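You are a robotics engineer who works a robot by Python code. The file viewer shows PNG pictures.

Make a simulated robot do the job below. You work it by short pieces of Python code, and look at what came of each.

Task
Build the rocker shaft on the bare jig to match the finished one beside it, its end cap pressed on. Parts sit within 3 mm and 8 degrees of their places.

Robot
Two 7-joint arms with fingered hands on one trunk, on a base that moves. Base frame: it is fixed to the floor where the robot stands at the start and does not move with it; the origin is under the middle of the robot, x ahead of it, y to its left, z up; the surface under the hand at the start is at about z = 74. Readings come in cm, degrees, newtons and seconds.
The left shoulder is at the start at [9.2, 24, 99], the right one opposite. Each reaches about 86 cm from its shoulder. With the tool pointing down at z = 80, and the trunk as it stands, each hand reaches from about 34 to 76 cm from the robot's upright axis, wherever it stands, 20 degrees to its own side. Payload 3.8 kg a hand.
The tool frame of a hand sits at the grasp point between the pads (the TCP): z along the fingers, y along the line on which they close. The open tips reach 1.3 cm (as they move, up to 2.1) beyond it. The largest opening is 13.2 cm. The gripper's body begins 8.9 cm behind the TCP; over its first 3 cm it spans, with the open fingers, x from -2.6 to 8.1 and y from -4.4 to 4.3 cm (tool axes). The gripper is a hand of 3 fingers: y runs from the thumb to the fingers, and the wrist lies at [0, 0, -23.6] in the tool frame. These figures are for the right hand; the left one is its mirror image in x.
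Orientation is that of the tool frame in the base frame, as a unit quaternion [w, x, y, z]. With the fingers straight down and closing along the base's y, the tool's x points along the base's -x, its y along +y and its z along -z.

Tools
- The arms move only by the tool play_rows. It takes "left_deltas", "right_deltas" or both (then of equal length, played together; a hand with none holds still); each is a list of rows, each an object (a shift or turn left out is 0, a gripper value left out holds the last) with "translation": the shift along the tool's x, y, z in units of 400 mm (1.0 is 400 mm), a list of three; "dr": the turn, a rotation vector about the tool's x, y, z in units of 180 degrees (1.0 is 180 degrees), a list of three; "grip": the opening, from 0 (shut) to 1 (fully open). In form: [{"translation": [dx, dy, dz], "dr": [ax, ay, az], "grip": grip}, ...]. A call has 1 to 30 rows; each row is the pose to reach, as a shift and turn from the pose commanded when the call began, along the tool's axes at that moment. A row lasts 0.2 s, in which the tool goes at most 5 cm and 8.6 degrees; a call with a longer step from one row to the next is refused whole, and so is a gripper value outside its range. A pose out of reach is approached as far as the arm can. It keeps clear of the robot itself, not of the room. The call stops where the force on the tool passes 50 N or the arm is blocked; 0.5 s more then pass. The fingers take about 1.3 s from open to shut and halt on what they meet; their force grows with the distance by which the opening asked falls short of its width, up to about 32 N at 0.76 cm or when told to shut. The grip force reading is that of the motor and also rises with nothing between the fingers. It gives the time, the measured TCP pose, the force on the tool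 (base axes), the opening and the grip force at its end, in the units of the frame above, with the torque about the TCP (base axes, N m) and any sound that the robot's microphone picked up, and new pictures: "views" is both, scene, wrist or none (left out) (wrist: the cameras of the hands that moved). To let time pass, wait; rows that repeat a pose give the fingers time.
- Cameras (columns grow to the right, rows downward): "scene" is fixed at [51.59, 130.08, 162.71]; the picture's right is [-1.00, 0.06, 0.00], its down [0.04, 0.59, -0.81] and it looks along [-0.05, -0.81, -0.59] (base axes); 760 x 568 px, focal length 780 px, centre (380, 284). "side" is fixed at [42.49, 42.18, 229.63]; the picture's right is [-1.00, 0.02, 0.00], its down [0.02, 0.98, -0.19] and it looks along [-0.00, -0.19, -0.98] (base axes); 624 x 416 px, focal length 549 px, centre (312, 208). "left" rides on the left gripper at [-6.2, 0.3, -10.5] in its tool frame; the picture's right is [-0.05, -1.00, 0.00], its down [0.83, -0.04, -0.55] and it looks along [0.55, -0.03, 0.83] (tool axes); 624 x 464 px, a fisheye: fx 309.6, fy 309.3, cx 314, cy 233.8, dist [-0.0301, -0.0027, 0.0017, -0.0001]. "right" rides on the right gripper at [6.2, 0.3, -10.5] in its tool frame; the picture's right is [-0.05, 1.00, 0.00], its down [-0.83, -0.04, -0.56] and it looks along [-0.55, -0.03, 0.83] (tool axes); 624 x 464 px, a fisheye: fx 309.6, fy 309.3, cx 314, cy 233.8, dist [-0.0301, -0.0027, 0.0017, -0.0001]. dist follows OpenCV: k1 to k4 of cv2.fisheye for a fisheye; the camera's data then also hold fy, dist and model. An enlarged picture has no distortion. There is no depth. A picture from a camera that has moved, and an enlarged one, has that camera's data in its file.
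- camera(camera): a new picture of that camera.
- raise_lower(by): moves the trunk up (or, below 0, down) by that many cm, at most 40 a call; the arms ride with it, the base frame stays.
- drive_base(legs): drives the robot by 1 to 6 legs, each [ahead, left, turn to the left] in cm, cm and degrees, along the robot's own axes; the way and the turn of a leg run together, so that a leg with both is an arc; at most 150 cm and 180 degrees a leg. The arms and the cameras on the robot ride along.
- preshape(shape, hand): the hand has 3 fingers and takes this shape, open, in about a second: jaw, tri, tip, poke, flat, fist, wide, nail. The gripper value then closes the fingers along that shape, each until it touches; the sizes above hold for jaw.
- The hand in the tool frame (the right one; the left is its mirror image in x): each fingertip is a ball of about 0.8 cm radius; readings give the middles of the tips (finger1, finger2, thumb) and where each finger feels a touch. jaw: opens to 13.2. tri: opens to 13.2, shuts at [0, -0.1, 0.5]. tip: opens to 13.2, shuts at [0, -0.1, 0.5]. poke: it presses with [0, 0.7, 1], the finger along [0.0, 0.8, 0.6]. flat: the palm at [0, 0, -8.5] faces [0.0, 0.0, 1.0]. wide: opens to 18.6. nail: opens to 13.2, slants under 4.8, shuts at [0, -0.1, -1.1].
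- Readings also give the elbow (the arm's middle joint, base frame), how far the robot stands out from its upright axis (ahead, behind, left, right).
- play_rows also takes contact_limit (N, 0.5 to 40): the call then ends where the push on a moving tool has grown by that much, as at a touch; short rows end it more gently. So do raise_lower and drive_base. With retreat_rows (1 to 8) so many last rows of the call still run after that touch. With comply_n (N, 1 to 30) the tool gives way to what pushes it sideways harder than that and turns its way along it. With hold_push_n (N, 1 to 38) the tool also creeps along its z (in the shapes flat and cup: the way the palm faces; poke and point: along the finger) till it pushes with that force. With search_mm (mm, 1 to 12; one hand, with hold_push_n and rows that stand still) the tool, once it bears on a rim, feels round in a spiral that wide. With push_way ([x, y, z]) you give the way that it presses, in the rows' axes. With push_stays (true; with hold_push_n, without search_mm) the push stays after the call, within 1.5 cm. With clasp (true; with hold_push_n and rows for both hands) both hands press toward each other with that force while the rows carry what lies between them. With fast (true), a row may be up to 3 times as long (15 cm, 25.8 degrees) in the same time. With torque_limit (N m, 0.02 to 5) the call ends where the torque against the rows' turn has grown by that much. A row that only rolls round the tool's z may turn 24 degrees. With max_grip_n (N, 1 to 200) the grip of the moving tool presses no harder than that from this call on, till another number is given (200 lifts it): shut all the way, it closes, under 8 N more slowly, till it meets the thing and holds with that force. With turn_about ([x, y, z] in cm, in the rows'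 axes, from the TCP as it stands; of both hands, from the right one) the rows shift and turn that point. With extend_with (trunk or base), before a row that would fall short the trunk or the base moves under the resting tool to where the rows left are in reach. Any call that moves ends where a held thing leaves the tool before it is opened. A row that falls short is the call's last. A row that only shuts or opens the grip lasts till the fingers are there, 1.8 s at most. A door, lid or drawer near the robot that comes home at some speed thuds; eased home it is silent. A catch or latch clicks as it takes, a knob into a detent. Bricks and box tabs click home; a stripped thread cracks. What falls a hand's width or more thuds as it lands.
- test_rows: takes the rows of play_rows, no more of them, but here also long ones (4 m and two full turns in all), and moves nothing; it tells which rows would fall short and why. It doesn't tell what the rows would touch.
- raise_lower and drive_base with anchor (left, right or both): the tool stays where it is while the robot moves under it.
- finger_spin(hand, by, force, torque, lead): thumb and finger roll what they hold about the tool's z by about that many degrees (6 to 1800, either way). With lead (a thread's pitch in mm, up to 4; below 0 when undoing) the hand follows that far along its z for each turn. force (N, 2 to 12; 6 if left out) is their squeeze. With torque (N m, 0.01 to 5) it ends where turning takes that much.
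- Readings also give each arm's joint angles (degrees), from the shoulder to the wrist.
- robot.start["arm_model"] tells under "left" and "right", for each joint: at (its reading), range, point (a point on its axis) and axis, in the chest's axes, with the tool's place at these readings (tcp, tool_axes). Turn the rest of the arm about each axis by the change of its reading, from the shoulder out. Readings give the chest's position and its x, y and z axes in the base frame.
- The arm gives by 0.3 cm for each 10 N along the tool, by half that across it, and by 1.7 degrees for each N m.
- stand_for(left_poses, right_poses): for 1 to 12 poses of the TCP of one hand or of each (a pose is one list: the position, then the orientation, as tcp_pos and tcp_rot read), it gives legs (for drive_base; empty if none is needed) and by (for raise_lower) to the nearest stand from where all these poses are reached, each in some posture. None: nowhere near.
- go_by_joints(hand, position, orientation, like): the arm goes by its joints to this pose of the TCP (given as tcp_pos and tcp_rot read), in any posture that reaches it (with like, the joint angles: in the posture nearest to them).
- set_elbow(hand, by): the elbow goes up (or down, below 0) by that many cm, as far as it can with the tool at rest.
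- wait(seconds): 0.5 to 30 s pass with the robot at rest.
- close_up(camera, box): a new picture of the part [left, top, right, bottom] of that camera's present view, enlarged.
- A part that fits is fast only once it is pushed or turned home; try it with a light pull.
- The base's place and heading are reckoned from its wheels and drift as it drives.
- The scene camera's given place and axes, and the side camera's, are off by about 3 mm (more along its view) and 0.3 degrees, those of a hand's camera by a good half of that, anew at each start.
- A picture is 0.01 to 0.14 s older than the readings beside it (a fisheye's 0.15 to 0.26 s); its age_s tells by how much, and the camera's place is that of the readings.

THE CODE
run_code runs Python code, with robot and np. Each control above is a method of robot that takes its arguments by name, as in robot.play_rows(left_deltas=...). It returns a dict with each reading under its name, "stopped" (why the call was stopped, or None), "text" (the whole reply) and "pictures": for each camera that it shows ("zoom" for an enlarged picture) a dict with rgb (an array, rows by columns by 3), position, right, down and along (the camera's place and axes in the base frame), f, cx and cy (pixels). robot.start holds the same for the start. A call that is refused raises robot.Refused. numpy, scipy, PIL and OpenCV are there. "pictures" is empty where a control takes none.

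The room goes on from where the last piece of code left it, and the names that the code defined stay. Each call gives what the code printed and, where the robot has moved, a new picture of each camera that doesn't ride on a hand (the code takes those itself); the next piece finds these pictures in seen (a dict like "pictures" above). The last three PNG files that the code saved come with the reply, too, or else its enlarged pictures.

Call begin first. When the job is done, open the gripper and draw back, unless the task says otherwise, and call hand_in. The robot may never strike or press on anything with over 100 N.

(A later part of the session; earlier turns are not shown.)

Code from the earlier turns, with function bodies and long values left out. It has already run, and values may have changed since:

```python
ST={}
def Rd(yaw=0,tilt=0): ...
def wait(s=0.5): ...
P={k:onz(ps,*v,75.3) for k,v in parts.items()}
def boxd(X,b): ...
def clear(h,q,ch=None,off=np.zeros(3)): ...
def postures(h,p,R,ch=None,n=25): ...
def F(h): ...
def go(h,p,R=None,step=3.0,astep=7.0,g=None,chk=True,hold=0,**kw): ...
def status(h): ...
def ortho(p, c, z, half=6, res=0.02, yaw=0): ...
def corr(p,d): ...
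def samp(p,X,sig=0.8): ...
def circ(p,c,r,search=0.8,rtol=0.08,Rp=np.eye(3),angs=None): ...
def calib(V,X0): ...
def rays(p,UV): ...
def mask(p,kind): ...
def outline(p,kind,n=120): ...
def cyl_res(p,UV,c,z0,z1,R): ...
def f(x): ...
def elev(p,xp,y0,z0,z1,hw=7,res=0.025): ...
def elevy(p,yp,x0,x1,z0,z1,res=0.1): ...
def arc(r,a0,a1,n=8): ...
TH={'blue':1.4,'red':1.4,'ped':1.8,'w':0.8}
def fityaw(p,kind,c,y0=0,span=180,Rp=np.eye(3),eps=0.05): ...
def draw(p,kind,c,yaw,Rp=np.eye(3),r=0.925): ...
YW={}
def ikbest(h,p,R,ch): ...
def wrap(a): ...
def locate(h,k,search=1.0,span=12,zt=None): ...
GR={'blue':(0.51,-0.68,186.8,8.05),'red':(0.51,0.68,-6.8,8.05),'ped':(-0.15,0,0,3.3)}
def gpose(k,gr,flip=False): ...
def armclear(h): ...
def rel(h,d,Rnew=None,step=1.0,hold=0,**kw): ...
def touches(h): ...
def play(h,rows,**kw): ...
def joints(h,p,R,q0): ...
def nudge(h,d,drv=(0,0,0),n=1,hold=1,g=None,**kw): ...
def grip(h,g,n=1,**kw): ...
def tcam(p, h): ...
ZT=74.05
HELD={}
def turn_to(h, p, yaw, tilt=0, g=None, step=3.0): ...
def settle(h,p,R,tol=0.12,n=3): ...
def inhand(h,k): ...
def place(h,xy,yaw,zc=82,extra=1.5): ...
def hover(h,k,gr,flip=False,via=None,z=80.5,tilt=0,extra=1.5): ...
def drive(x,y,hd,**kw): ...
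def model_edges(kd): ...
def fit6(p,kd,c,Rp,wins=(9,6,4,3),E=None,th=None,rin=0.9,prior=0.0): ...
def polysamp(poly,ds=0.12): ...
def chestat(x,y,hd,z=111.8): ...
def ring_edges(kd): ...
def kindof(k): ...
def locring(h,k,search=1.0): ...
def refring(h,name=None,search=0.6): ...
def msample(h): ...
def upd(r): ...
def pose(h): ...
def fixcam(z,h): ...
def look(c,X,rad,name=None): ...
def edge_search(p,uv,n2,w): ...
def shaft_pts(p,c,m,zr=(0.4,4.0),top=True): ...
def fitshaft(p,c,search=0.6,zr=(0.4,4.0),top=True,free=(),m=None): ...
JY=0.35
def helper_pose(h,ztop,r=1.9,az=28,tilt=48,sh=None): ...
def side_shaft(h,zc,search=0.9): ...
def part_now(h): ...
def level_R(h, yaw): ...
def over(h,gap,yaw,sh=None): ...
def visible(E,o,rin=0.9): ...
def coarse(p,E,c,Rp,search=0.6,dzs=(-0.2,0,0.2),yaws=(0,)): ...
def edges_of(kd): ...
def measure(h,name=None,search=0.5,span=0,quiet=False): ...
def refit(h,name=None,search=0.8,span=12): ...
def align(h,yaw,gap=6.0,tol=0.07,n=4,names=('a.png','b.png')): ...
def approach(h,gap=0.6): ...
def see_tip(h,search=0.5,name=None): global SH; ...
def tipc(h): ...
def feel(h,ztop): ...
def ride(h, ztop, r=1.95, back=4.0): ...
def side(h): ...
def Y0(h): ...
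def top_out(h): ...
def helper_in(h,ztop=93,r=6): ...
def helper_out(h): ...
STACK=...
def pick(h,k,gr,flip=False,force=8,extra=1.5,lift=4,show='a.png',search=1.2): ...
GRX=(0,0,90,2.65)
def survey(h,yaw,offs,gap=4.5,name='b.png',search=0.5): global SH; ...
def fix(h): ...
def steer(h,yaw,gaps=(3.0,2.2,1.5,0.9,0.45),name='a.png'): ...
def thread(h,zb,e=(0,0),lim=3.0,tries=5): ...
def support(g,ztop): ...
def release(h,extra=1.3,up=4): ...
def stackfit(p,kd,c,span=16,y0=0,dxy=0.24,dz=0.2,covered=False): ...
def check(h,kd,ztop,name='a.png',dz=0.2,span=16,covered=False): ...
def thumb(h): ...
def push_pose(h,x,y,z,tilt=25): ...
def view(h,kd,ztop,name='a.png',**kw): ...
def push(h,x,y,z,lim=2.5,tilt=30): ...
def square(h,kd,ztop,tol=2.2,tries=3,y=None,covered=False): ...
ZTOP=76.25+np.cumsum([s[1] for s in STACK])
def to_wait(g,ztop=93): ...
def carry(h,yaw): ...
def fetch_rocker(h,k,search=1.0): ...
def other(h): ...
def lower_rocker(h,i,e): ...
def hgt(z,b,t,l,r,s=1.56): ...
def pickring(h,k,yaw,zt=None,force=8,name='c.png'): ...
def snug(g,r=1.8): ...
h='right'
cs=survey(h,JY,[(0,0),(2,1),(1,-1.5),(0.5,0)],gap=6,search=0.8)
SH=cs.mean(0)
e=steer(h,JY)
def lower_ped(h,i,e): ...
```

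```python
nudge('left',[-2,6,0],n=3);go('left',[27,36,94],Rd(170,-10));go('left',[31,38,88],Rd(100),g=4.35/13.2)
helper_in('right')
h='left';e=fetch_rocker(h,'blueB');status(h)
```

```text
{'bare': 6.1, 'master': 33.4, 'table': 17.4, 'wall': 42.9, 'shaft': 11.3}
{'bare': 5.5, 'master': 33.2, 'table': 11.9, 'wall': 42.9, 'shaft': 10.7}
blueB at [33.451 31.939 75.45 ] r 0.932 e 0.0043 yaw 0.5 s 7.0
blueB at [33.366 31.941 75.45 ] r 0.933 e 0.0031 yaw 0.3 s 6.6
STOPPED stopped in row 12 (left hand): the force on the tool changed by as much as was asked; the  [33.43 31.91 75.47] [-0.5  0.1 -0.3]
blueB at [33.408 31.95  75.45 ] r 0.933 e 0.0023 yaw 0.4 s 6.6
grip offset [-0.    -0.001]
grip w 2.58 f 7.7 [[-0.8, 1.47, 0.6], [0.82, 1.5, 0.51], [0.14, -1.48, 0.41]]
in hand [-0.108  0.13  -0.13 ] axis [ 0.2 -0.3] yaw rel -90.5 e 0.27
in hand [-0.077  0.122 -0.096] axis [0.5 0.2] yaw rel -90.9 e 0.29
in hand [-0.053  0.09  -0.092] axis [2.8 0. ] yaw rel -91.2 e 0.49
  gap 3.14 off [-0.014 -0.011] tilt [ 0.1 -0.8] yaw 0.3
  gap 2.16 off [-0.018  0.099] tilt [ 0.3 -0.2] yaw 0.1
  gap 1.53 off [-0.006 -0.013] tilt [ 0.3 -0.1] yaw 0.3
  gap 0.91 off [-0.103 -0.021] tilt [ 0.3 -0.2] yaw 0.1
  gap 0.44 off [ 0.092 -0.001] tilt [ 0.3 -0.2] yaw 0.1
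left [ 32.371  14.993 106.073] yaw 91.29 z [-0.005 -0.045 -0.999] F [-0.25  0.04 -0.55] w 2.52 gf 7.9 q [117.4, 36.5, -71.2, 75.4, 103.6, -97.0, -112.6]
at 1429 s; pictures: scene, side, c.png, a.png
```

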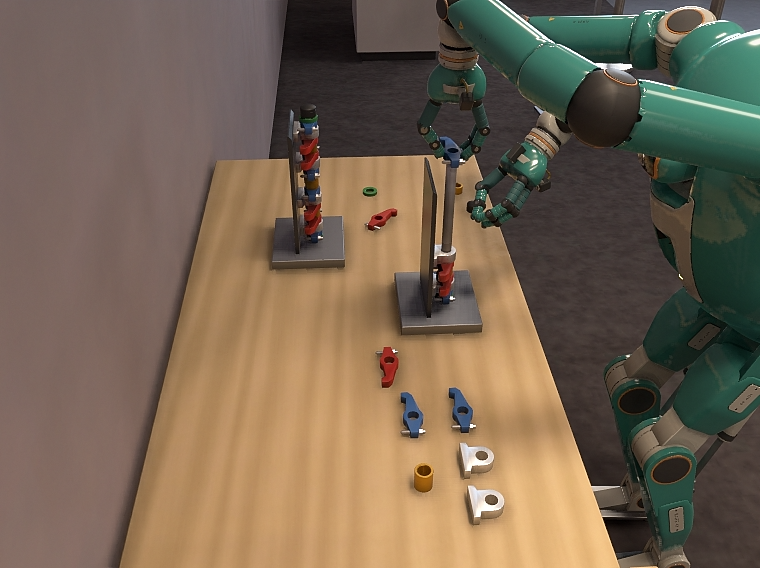

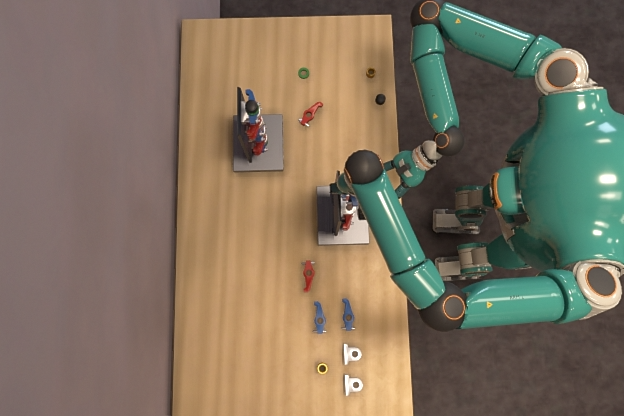

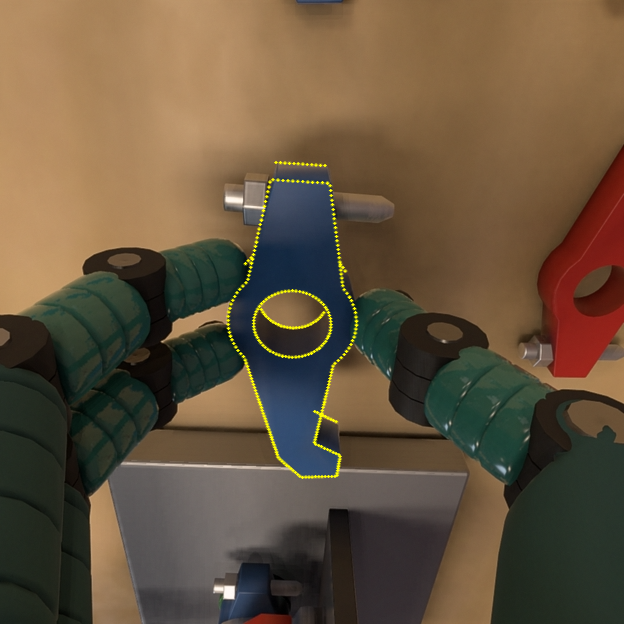

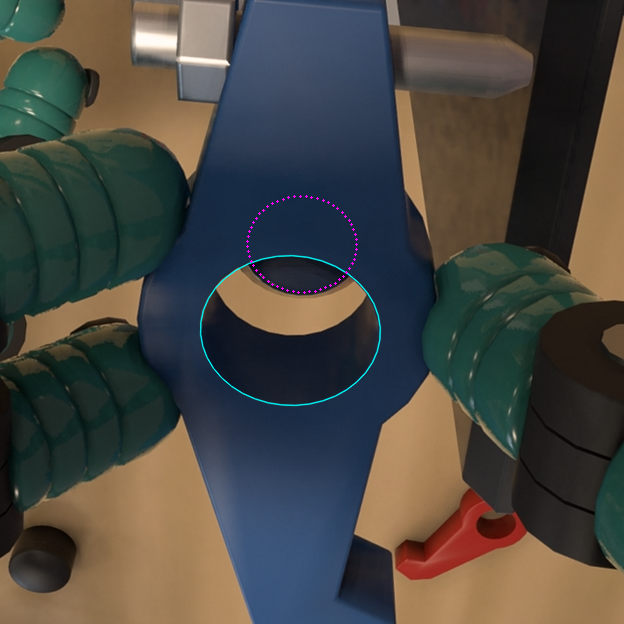

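```python
measure(h,'c.png',search=0.12);c,Rw,b=part_now(h);print(np.degrees(Rw[:2,2]),SH[:2]-b[:2])
if np.linalg.norm(np.degrees(Rw[:2,2]))>1.5: nudge(h,[0,0,3],n=3);e=steer(h,JY)
lower_rocker('left',7,e)
```

```text
in hand [-0.056  0.097 -0.09 ] axis [2.9 0.1] yaw rel -91.0 e 0.49
[ 0.174 -0.353] [ 0.079 -0.016]
STOPPED stopped in row 10 (left hand): the force on the tool changed by as much as was asked; the  [ 32.5   15.02 104.91] [ 0.2  2.4 -2. ]
bottom at [ 32.397  15.086 103.608] F [ 0.43  2.88 -1.1 ]
bottom at [ 32.389  15.174 102.257] F [ 0.43  1.73 -0.36]
STOPPED stopped in row 11 (right hand): the force on the tool changed by as much as was asked; the [29.96 13.08 96.51] [ 0.1 -0.2 -0.4]
touch at r 1.895620833929943 [30.533 14.558 97.001] [None, [-1.62, 0.79, 1.46], None]
now r 2.1045415189382624 [ 0.3  -0.43 -0.49]
[None, [-1.77, 0.87, 0.86], None]
  tip [30.521 14.458 91.587] r 1.94 [None, [-1.82, 1.07, 0.6], None]
  tip [30.471 14.558 88.447] r 1.96 [None, [-1.71, 0.84, 1.13], None]
  tip [30.672 14.504 88.028] r 1.78 [None, [-1.73, 0.85, 1.16], None]
blue yaw -11.25 shift [-0.22  0.14  0.17] s 1.66
thumb to [-1.259 -4.094 87.351] None
blue yaw -2.0 shift [-0.1   0.2   0.06] s 1.67
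thumb to [-1.055 -3.977 87.355] None
blue yaw 1.5 shift [-0.06  0.22  0.14] s 1.62
at 1488 s; pictures: scene, side, c.png, a.png, b.png
```

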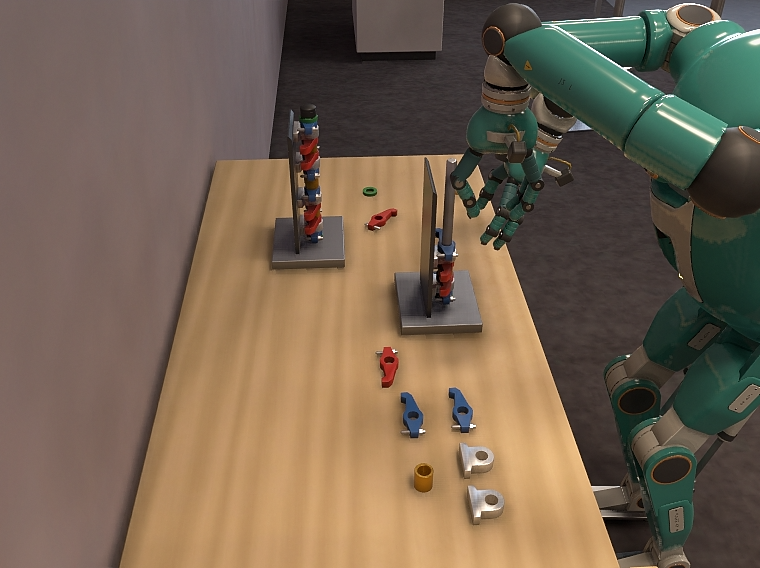

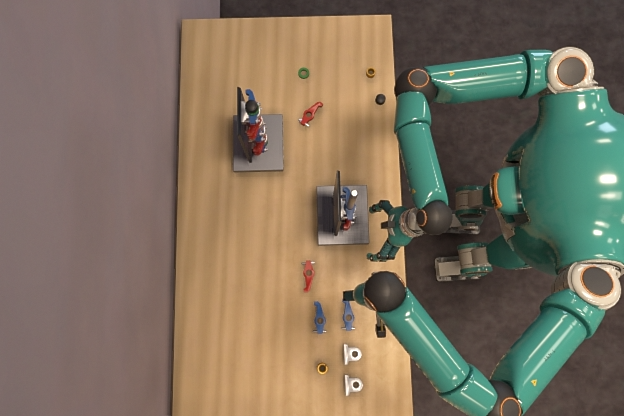

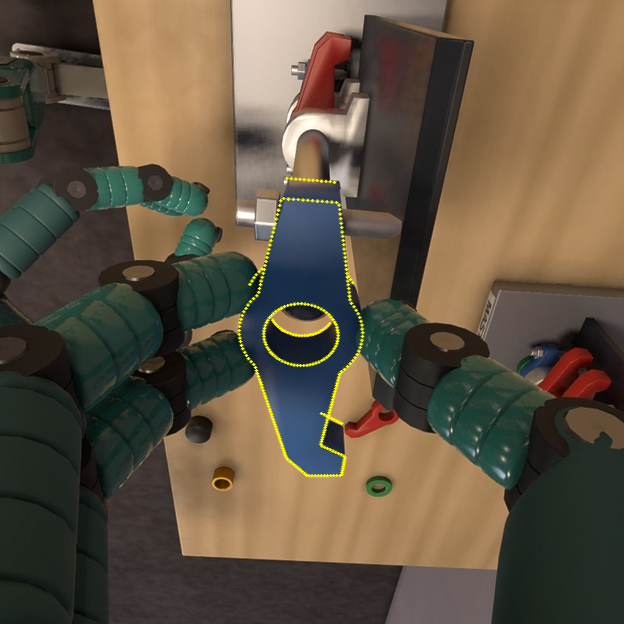

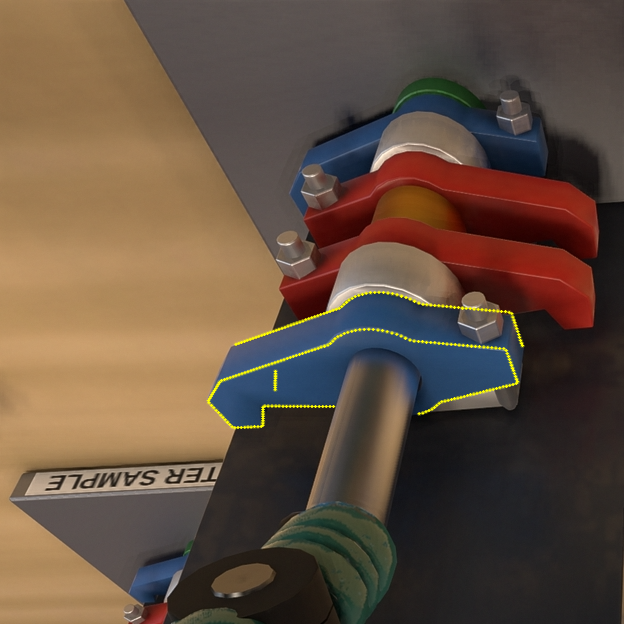

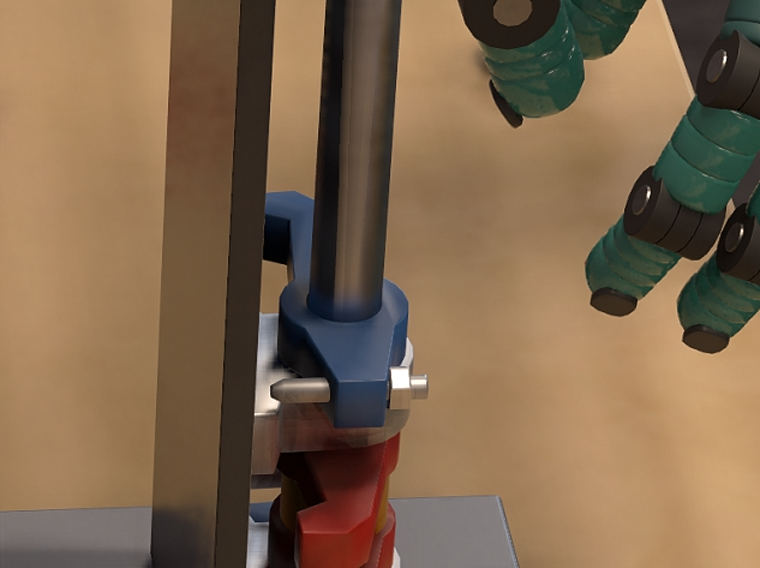

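```python
import time, inspect
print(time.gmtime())
status()
print(STACK); print(np.round(ZTOP,2)); print(SH, JY)
for k in P: print(k, np.round(P[k],2), YW.get(k))
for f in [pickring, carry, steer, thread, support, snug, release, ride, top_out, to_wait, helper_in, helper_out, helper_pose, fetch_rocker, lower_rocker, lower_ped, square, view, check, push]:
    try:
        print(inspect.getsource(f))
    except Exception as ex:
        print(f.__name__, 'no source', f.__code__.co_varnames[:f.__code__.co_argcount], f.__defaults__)
```

```text
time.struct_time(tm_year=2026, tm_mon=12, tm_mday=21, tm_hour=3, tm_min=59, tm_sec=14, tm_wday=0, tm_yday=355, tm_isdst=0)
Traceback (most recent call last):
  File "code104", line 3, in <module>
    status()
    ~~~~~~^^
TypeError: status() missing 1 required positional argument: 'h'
at 1488 s; pictures: none, as the robot has not moved
```

```python
status('left');status('right')
print(STACK); print(np.round(ZTOP,2)); print(SH, JY)
for k in P: print(k, np.round(P[k],2), YW.get(k))
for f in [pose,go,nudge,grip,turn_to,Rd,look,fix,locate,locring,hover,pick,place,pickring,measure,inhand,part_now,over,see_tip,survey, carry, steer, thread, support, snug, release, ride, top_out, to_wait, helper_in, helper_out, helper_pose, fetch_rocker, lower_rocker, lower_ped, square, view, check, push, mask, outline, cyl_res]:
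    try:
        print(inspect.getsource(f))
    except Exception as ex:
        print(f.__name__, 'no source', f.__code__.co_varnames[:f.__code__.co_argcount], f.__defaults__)
```

```text
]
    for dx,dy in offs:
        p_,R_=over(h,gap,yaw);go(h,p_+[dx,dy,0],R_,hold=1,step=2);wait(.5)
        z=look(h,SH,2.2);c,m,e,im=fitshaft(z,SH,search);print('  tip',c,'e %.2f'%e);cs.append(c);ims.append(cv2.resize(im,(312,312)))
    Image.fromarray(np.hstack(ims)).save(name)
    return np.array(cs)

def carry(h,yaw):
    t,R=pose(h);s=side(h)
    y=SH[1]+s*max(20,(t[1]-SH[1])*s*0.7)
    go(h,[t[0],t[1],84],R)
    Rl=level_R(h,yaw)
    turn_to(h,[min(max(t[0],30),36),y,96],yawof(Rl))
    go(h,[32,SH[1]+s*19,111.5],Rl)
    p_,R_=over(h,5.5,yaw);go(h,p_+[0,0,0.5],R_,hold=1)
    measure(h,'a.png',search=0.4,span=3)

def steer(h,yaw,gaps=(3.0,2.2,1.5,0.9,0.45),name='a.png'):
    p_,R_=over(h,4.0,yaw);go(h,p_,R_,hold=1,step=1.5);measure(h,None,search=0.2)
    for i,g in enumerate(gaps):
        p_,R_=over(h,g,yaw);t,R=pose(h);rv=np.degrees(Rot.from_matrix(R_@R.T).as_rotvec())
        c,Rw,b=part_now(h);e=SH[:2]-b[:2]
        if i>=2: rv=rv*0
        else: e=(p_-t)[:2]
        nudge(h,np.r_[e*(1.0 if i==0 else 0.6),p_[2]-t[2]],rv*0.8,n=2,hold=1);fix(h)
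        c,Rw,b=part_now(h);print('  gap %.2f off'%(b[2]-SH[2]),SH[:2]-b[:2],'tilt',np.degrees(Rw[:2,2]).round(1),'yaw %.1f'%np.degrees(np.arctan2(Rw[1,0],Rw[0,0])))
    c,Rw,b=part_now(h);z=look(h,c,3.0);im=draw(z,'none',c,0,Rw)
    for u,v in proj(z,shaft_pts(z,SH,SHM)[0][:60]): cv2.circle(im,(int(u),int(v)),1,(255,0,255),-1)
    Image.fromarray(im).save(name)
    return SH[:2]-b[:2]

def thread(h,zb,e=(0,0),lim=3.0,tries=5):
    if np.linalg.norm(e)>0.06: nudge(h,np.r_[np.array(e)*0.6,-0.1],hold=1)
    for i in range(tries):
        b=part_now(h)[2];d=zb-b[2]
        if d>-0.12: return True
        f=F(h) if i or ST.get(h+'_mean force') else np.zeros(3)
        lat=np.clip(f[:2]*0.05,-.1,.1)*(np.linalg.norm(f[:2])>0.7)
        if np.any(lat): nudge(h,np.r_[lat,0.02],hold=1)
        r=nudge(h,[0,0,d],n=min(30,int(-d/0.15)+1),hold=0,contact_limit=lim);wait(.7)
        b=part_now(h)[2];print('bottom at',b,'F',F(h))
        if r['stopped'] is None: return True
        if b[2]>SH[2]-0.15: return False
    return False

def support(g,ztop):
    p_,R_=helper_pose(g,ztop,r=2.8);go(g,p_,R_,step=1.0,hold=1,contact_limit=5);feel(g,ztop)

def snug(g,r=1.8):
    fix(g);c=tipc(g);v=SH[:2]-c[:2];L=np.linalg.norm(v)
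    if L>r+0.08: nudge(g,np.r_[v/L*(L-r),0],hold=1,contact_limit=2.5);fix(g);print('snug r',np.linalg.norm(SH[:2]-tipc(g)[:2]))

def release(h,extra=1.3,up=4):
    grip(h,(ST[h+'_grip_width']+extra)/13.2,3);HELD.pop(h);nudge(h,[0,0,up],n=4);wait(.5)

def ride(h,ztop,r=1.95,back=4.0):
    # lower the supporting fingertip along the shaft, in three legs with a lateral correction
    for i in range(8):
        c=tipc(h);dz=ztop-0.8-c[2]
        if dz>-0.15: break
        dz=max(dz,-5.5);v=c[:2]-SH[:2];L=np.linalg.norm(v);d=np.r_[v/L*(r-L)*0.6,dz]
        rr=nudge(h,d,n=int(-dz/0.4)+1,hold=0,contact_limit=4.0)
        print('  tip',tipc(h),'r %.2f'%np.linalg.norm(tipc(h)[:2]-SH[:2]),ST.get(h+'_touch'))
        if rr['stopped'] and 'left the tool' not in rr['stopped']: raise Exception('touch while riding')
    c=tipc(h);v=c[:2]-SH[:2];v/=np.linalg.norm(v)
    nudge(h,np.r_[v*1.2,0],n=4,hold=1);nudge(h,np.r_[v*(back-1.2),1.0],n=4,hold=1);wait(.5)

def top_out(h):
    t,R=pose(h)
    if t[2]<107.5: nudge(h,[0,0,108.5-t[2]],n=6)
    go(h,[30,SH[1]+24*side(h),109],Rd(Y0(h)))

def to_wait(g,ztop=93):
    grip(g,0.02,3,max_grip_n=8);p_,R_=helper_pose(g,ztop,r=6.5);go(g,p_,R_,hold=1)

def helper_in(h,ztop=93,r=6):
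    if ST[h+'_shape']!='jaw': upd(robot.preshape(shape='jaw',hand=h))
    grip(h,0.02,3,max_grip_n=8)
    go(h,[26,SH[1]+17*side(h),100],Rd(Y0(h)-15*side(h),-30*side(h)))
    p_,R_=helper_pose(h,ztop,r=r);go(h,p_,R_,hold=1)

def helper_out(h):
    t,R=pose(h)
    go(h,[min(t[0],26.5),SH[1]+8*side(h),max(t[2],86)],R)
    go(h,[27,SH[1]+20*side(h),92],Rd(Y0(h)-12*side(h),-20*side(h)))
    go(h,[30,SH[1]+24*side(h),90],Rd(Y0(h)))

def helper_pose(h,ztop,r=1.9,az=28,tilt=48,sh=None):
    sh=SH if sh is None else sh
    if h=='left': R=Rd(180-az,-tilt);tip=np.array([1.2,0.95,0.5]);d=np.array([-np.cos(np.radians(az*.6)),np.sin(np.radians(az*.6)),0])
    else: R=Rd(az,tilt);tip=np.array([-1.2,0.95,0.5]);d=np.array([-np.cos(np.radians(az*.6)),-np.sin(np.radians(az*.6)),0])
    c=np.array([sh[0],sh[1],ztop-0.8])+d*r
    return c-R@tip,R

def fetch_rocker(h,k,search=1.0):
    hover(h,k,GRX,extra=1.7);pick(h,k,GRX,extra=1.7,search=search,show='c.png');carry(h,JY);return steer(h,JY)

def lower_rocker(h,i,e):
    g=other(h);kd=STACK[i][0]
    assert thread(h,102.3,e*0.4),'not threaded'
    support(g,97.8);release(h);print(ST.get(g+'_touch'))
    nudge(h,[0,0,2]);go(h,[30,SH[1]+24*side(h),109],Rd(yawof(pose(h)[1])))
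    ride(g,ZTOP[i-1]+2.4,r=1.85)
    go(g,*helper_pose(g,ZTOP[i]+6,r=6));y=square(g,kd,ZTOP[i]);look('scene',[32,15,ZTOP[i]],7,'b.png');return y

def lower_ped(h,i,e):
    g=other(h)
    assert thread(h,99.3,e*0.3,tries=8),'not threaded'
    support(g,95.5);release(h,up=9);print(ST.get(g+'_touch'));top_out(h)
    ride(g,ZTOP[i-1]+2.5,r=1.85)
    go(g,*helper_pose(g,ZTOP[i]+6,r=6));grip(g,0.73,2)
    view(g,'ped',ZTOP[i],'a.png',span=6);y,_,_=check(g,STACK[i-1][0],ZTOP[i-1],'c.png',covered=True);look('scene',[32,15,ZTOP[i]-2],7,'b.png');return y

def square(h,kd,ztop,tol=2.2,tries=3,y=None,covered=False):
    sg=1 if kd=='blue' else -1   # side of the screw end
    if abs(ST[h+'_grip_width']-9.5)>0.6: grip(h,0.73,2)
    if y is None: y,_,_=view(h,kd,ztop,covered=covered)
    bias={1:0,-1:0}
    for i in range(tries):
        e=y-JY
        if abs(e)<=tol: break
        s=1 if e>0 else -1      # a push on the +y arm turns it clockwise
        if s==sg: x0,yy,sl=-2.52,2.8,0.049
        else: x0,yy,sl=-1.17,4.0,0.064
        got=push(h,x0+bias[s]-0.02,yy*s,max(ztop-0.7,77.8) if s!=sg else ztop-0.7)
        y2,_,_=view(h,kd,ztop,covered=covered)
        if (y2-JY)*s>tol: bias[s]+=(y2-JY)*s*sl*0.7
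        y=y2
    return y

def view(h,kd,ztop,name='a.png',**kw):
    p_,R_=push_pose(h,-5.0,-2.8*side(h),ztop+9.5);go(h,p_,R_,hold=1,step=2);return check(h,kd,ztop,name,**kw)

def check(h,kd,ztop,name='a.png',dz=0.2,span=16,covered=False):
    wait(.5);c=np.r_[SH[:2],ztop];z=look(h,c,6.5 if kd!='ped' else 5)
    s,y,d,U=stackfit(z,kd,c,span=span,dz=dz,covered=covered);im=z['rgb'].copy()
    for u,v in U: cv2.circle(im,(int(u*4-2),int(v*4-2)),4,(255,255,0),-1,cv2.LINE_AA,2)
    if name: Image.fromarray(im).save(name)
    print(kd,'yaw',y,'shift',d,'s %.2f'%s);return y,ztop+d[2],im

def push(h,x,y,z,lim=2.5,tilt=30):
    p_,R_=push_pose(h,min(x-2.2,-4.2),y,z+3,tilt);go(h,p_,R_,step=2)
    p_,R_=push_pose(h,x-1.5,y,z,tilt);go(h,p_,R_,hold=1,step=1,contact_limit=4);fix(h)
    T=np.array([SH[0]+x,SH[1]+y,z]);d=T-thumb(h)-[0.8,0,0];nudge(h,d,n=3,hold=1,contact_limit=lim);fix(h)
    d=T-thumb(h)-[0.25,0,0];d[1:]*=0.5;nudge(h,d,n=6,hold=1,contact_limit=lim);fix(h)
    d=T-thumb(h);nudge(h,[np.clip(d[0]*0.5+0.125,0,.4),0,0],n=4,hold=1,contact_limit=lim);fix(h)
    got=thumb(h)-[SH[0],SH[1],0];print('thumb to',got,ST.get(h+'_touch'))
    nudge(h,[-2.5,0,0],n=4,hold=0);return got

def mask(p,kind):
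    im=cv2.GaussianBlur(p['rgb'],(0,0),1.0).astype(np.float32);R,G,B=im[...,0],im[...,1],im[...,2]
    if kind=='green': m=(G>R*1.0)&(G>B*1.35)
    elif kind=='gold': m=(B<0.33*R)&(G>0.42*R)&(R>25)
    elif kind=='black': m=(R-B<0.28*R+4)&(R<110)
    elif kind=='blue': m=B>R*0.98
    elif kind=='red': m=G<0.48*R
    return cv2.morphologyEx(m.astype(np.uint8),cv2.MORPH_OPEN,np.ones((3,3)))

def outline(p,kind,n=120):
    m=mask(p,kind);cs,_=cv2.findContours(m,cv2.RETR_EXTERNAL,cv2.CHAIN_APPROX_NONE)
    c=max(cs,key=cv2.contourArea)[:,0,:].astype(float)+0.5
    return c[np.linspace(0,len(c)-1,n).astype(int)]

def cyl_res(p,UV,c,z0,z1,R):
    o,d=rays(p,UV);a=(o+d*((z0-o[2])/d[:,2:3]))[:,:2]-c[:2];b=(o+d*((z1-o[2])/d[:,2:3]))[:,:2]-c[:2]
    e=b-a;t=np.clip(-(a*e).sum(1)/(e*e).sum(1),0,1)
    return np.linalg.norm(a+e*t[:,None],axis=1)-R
at 1488 s; pictures: none, as the robot has not moved
```

```python
status('left');status('right')
print(STACK); print(np.round(ZTOP,2)); print(SH, JY)
for k in P: print(k, np.round(P[k],2), YW.get(k))
print(TH, GR, GRX)
```

```text
left [ 29.87  39.06 109.11] yaw 91.38 z [ 0.001 -0.001 -1.   ] F [ 0.2  -0.31  0.04] w 3.79 gf 0.0 q [109.5, 71.5, -65.8, 95.2, 106.2, -103.8, -127.5]
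right [27.398 23.688 97.778] yaw 0.06 z [ 0.424 -0.003 -0.906] F [-0.3  -0.2  -0.21] w 9.28 gf 0.1 q [104.6, 22.4, -66.0, 99.7, 64.7, -100.7, 4.9]
[('w', 0.8), ('blue', 1.4), ('ped', 1.8), ('red', 1.4), ('spS', 1.8), ('red', 1.4), ('ped', 1.8), ('blue', 1.4), ('spL', 3.2), ('blue', 1.4), ('ped', 1.8), ('red', 1.4), ('spS', 1.8), ('red', 1.4), ('ped', 1.8), ('blue', 1.4), ('w', 0.8)]
[ 77.05  78.45  80.25  81.65  83.45  84.85  86.65  88.05  91.25  92.65  94.45  95.85  97.65  99.05 100.85 102.25 103.05]
[ 32.364  15.052 104.32 ] 0.35
pedA [ 49.15 -22.97  75.85] 90.97817380651475
wA [ 63.42 -36.99  74.85] None
wB [ 43.96 -29.44  74.8 ] None
spA [ 24.   -28.4   75.85] None
cap [ 21.4 -19.9  75.9] None
redA [39.35 -4.62 75.45] 1.3116160424741685
redB [ 42.74 -15.92  75.44] 145.0
blueA [32.55 43.81 75.45] -0.42190555364444116
spB [21.9   2.66 75.85] None
redC [43.36 31.02 75.45] 1.1042276786148104
redD [33.85 31.45 75.45] 2.1093232925375247
blueB [33.41 31.95 75.45] 0.39600540737234713
blueC [40.93 44.14 75.45] -1.1932157227059665
blueD [25.2  41.11 75.45] 89.69999999999774
pedB [31.21 61.62 75.85] 0.7756159674313086
pedC [31.26 53.52 75.85] 0.42946679706863655
pedD [31.2  49.92 75.85] 6.199999999999961
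spC [39.83 56.9  75.3 ] None
{'blue': 1.4, 'red': 1.4, 'ped': 1.8, 'w': 0.8, 'spA': 1.8, 'spB': 1.8, 'spC': 3.2, 'cap': 2.0} {'blue': (0.38, -0.68, 184.4, 8.05), 'red': (0.38, 0.68, -4.4, 8.05), 'ped': (-0.15, 0, 0, 3.3)} (0, 0, 90, 2.65)
at 1488 s; pictures: none, as the robot has not moved
```

```python
nudge('right',[-1.5,-4,2],n=3);to_wait('right')
h='left'
turn_to(h,[34,50,98],180);status(h)
go(h,[38,56.5,86],Rd(180),hold=1,g=4/13.2);wait(.5)
z=look(h,[39.83,56.9,76],5,'a.png')
look('scene',[36,52,76],14,'b.png')
look('scene',[45,4,90],24,'c.png')
```

```text
left [34.05 49.87 97.93] yaw -180.00 z [-0.004 -0.    -1.   ] F [-0.5 -0.8 -0.6] w 3.79 gf 0.0 q [97.7, 77.3, -73.6, 86.6, 99.5, -90.5, -58.6]
at 1500 s; pictures: scene, side, a.png, b.png, c.png
```

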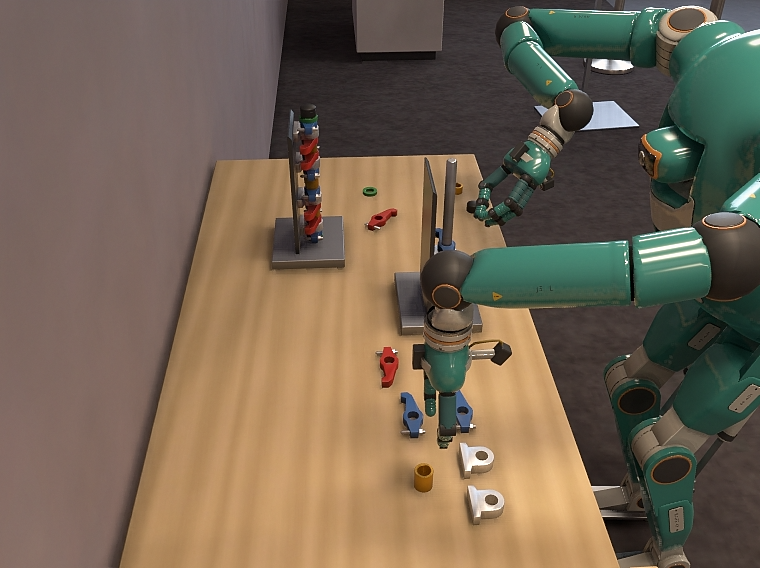

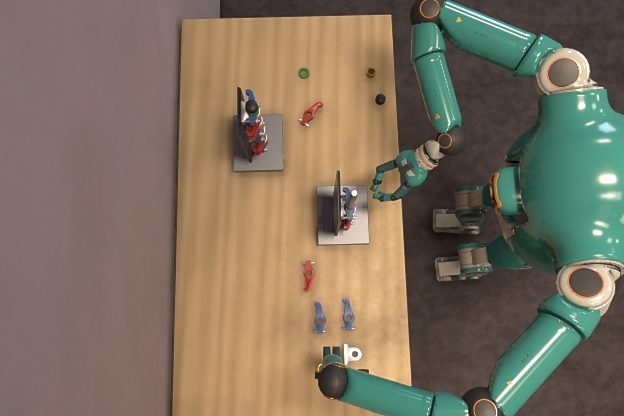

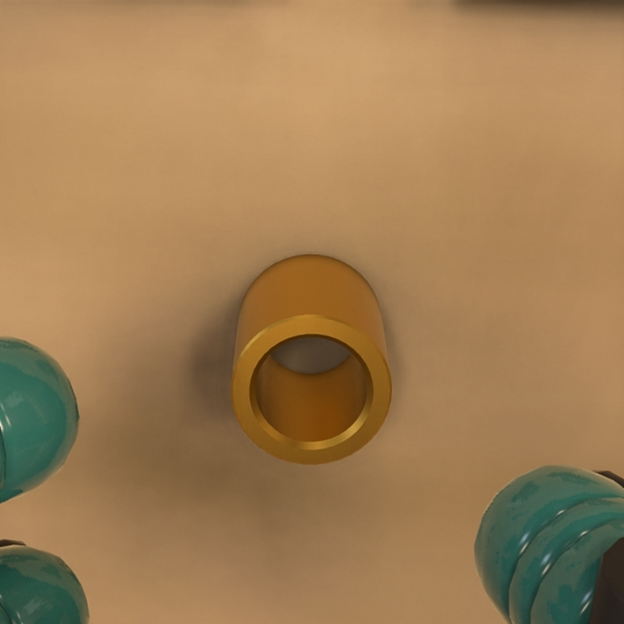

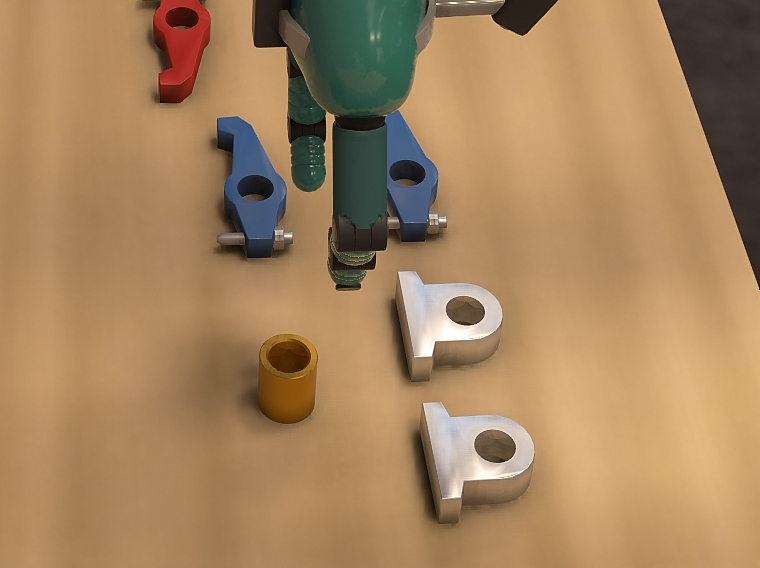

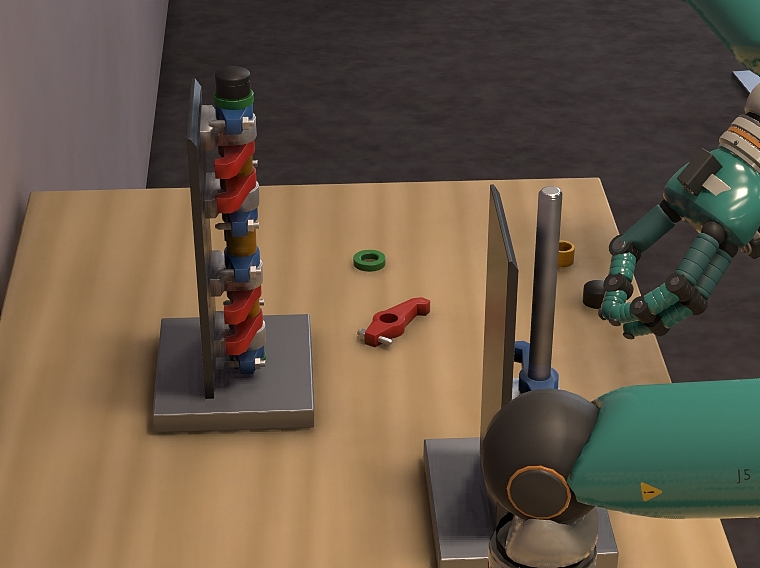

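```python
from scipy.optimize import least_squares
UV=outline(z,'gold')
r=least_squares(lambda x:cyl_res(z,UV,x[:2],ZT,ZT+x[2],x[3]),[39.8,56.9,3.2,1.3],loss='soft_l1',f_scale=0.02);print(r.x,np.std(r.fun))
P['spC']=np.r_[r.x[:2],ZT+3.2]
locring(h,'spC',0.6)
```

```text
[40.124 57.035  3.371  1.277] 0.03674224439704147
spC at [40.177 57.055 77.25 ] r 1.039 e 0.0015
at 1500 s; pictures: scene, side, 2427_zoom.png
```

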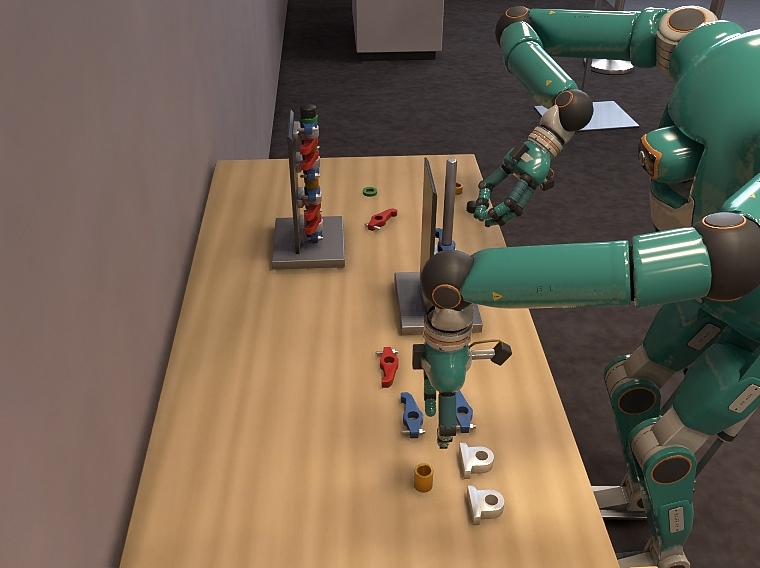

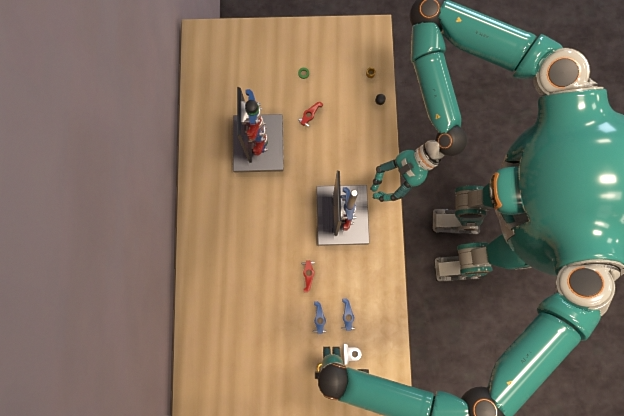

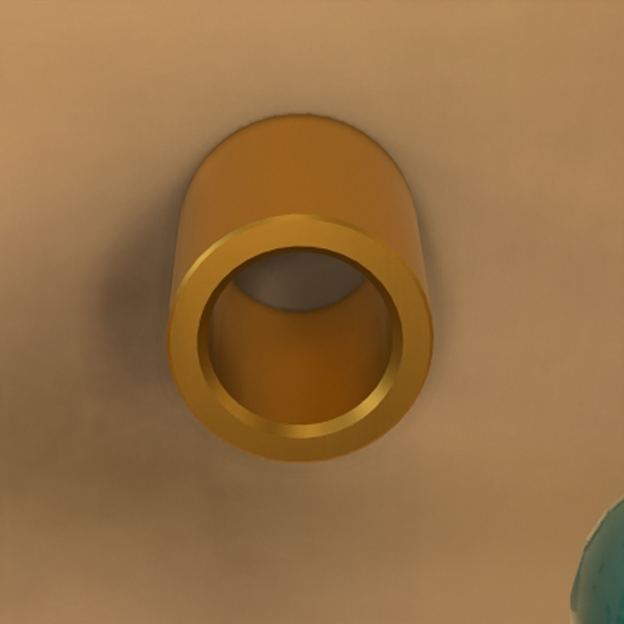

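```python
pickring(h,'spC',180,zt=76.3)
carry(h,180);e=steer(h,180);print(e)
```

```text
spC at [40.015 57.127 77.25 ] r 1.035 e 0.0019
spC at [40.074 57.083 77.25 ] r 1.036 e 0.0020
spC at [40.018 57.119 77.25 ] r 1.035 e 0.0018
grip offset [-0.068  0.001]
grip w 1.74 f 7.3 [[-0.78, 1.41, 0.43], [0.79, 1.41, 0.45], [-0.19, -1.05, 0.39]]
in hand [-0.084  0.351 -0.994] axis [-0.7  0.7] yaw rel 180.0 e 0.27
in hand [-0.097  0.289 -1.005] axis [-1.7 -0.1] yaw rel -179.4 e 0.29
in hand [-0.095  0.288 -1.005] axis [-1.7 -0.1] yaw rel -179.3 e 0.29
  gap 3.01 off [-0.002  0.061] tilt [-0. -0.] yaw 0.7
  gap 2.12 off [-0.072  0.081] tilt [-0. -0.] yaw 0.7
  gap 1.47 off [-0.032 -0.099] tilt [-0. -0.] yaw 0.7
  gap 0.95 off [0.078 0.101] tilt [-0. -0.] yaw 0.7
  gap 0.47 off [ 0.083 -0.014] tilt [-0. -0.] yaw 0.7
[ 0.083 -0.014]
at 1526 s; pictures: scene, side, c.png, a.png
```

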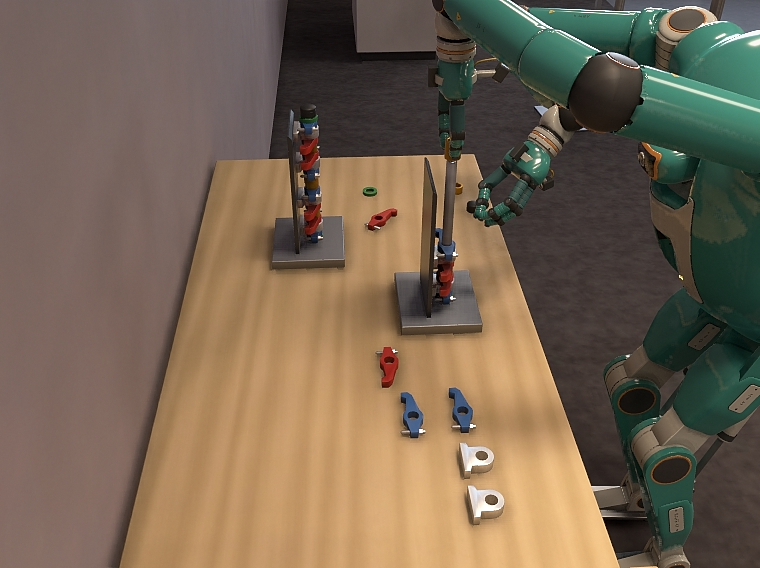

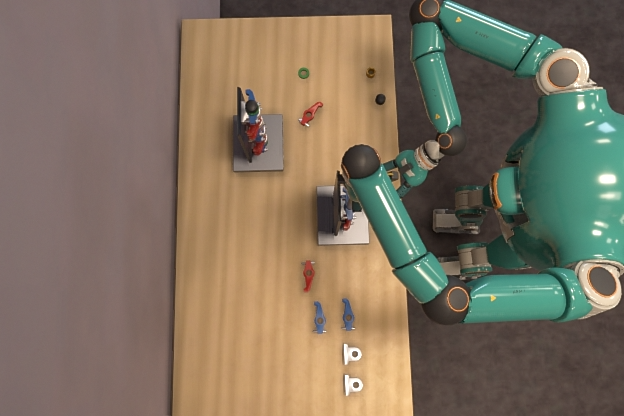

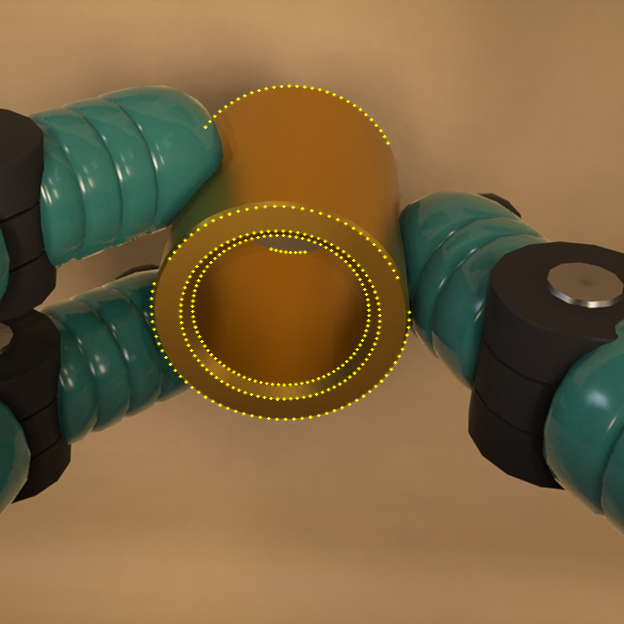

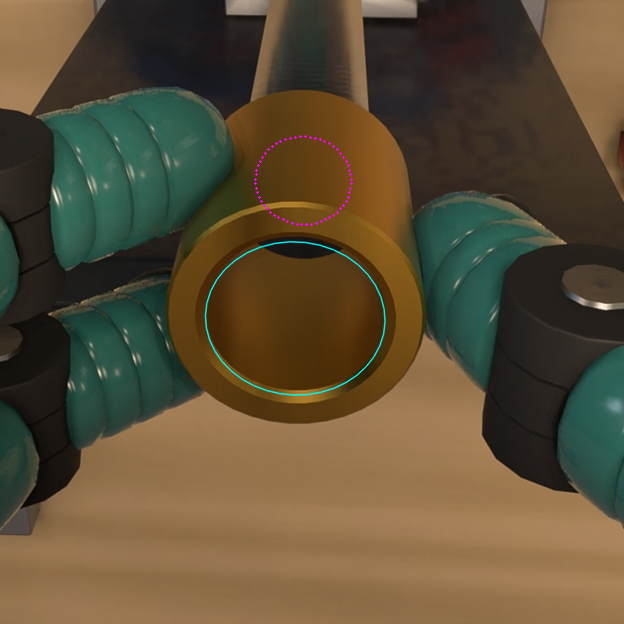

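```python
ok=thread(h,96.6,e*0.4,tries=8);print(ok);status(h)
look('scene',[32,15,98],9,'b.png')
```

```text
bottom at [32.356 15.042 96.617] F [-0.21  0.31 -0.53]
True
left [32.42 15.33 98.81] yaw 180.00 z [-0.03   0.002 -1.   ] F [-0.21  0.31 -0.53] w 1.75 gf 7.0 q [113.6, 35.0, -78.1, 77.1, 102.1, -91.1, -23.6]
at 1533 s; pictures: scene, side, b.png
```

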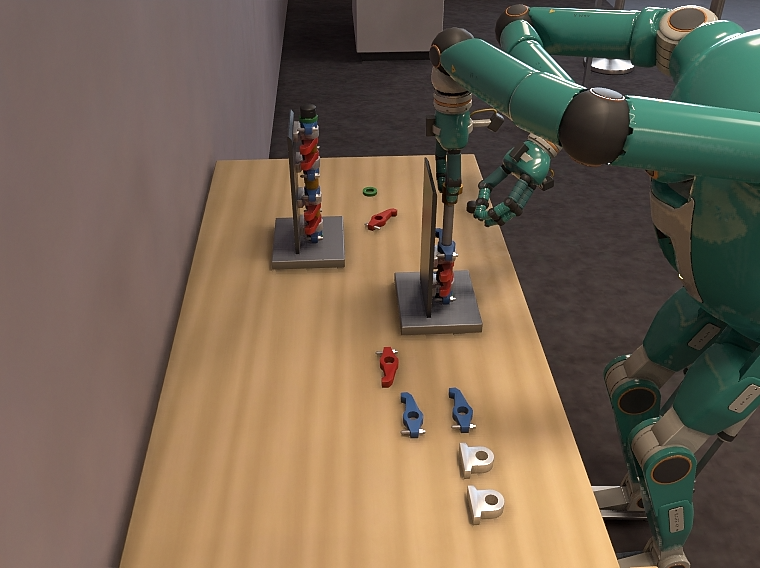

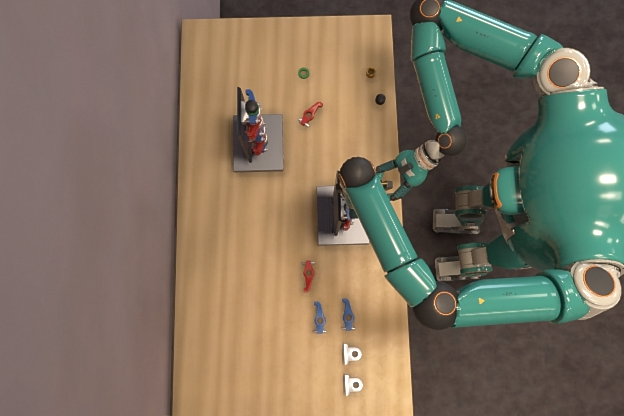

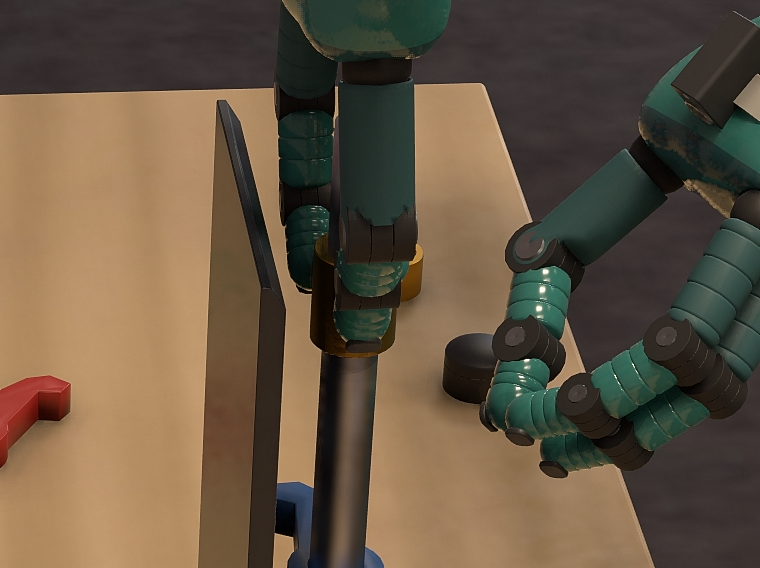

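```python
g='right'
support(g,94.0);snug(g);release(h,up=9);print(ST.get(g+'_touch'));top_out(h)
look('scene',[32,15,94],9,'a.png')
ride(g,ZTOP[7]+2.5,r=1.78);to_wait(g,96)
look('scene',[32,15,88],9,'b.png')
```

```text
STOPPED stopped in row 12 (right hand): the force on the tool changed by as much as was asked; the [30.05 13.25 92.65] [-1.  -0.2 -0.3]
touch at r 1.733736895432245 [30.69  14.6   93.246] [None, [-1.63, 0.82, 1.47], None]
now r 2.1618817587771355 [-0.01 -0.17 -0.12]
snug r 1.861945671138382
[None, [-1.68, 1.0, 0.78], None]
  tip [30.688 14.527 89.724] r 1.76 [None, [-1.71, 0.87, 1.11], None]
at 1553 s; pictures: scene, side, a.png, b.png
```

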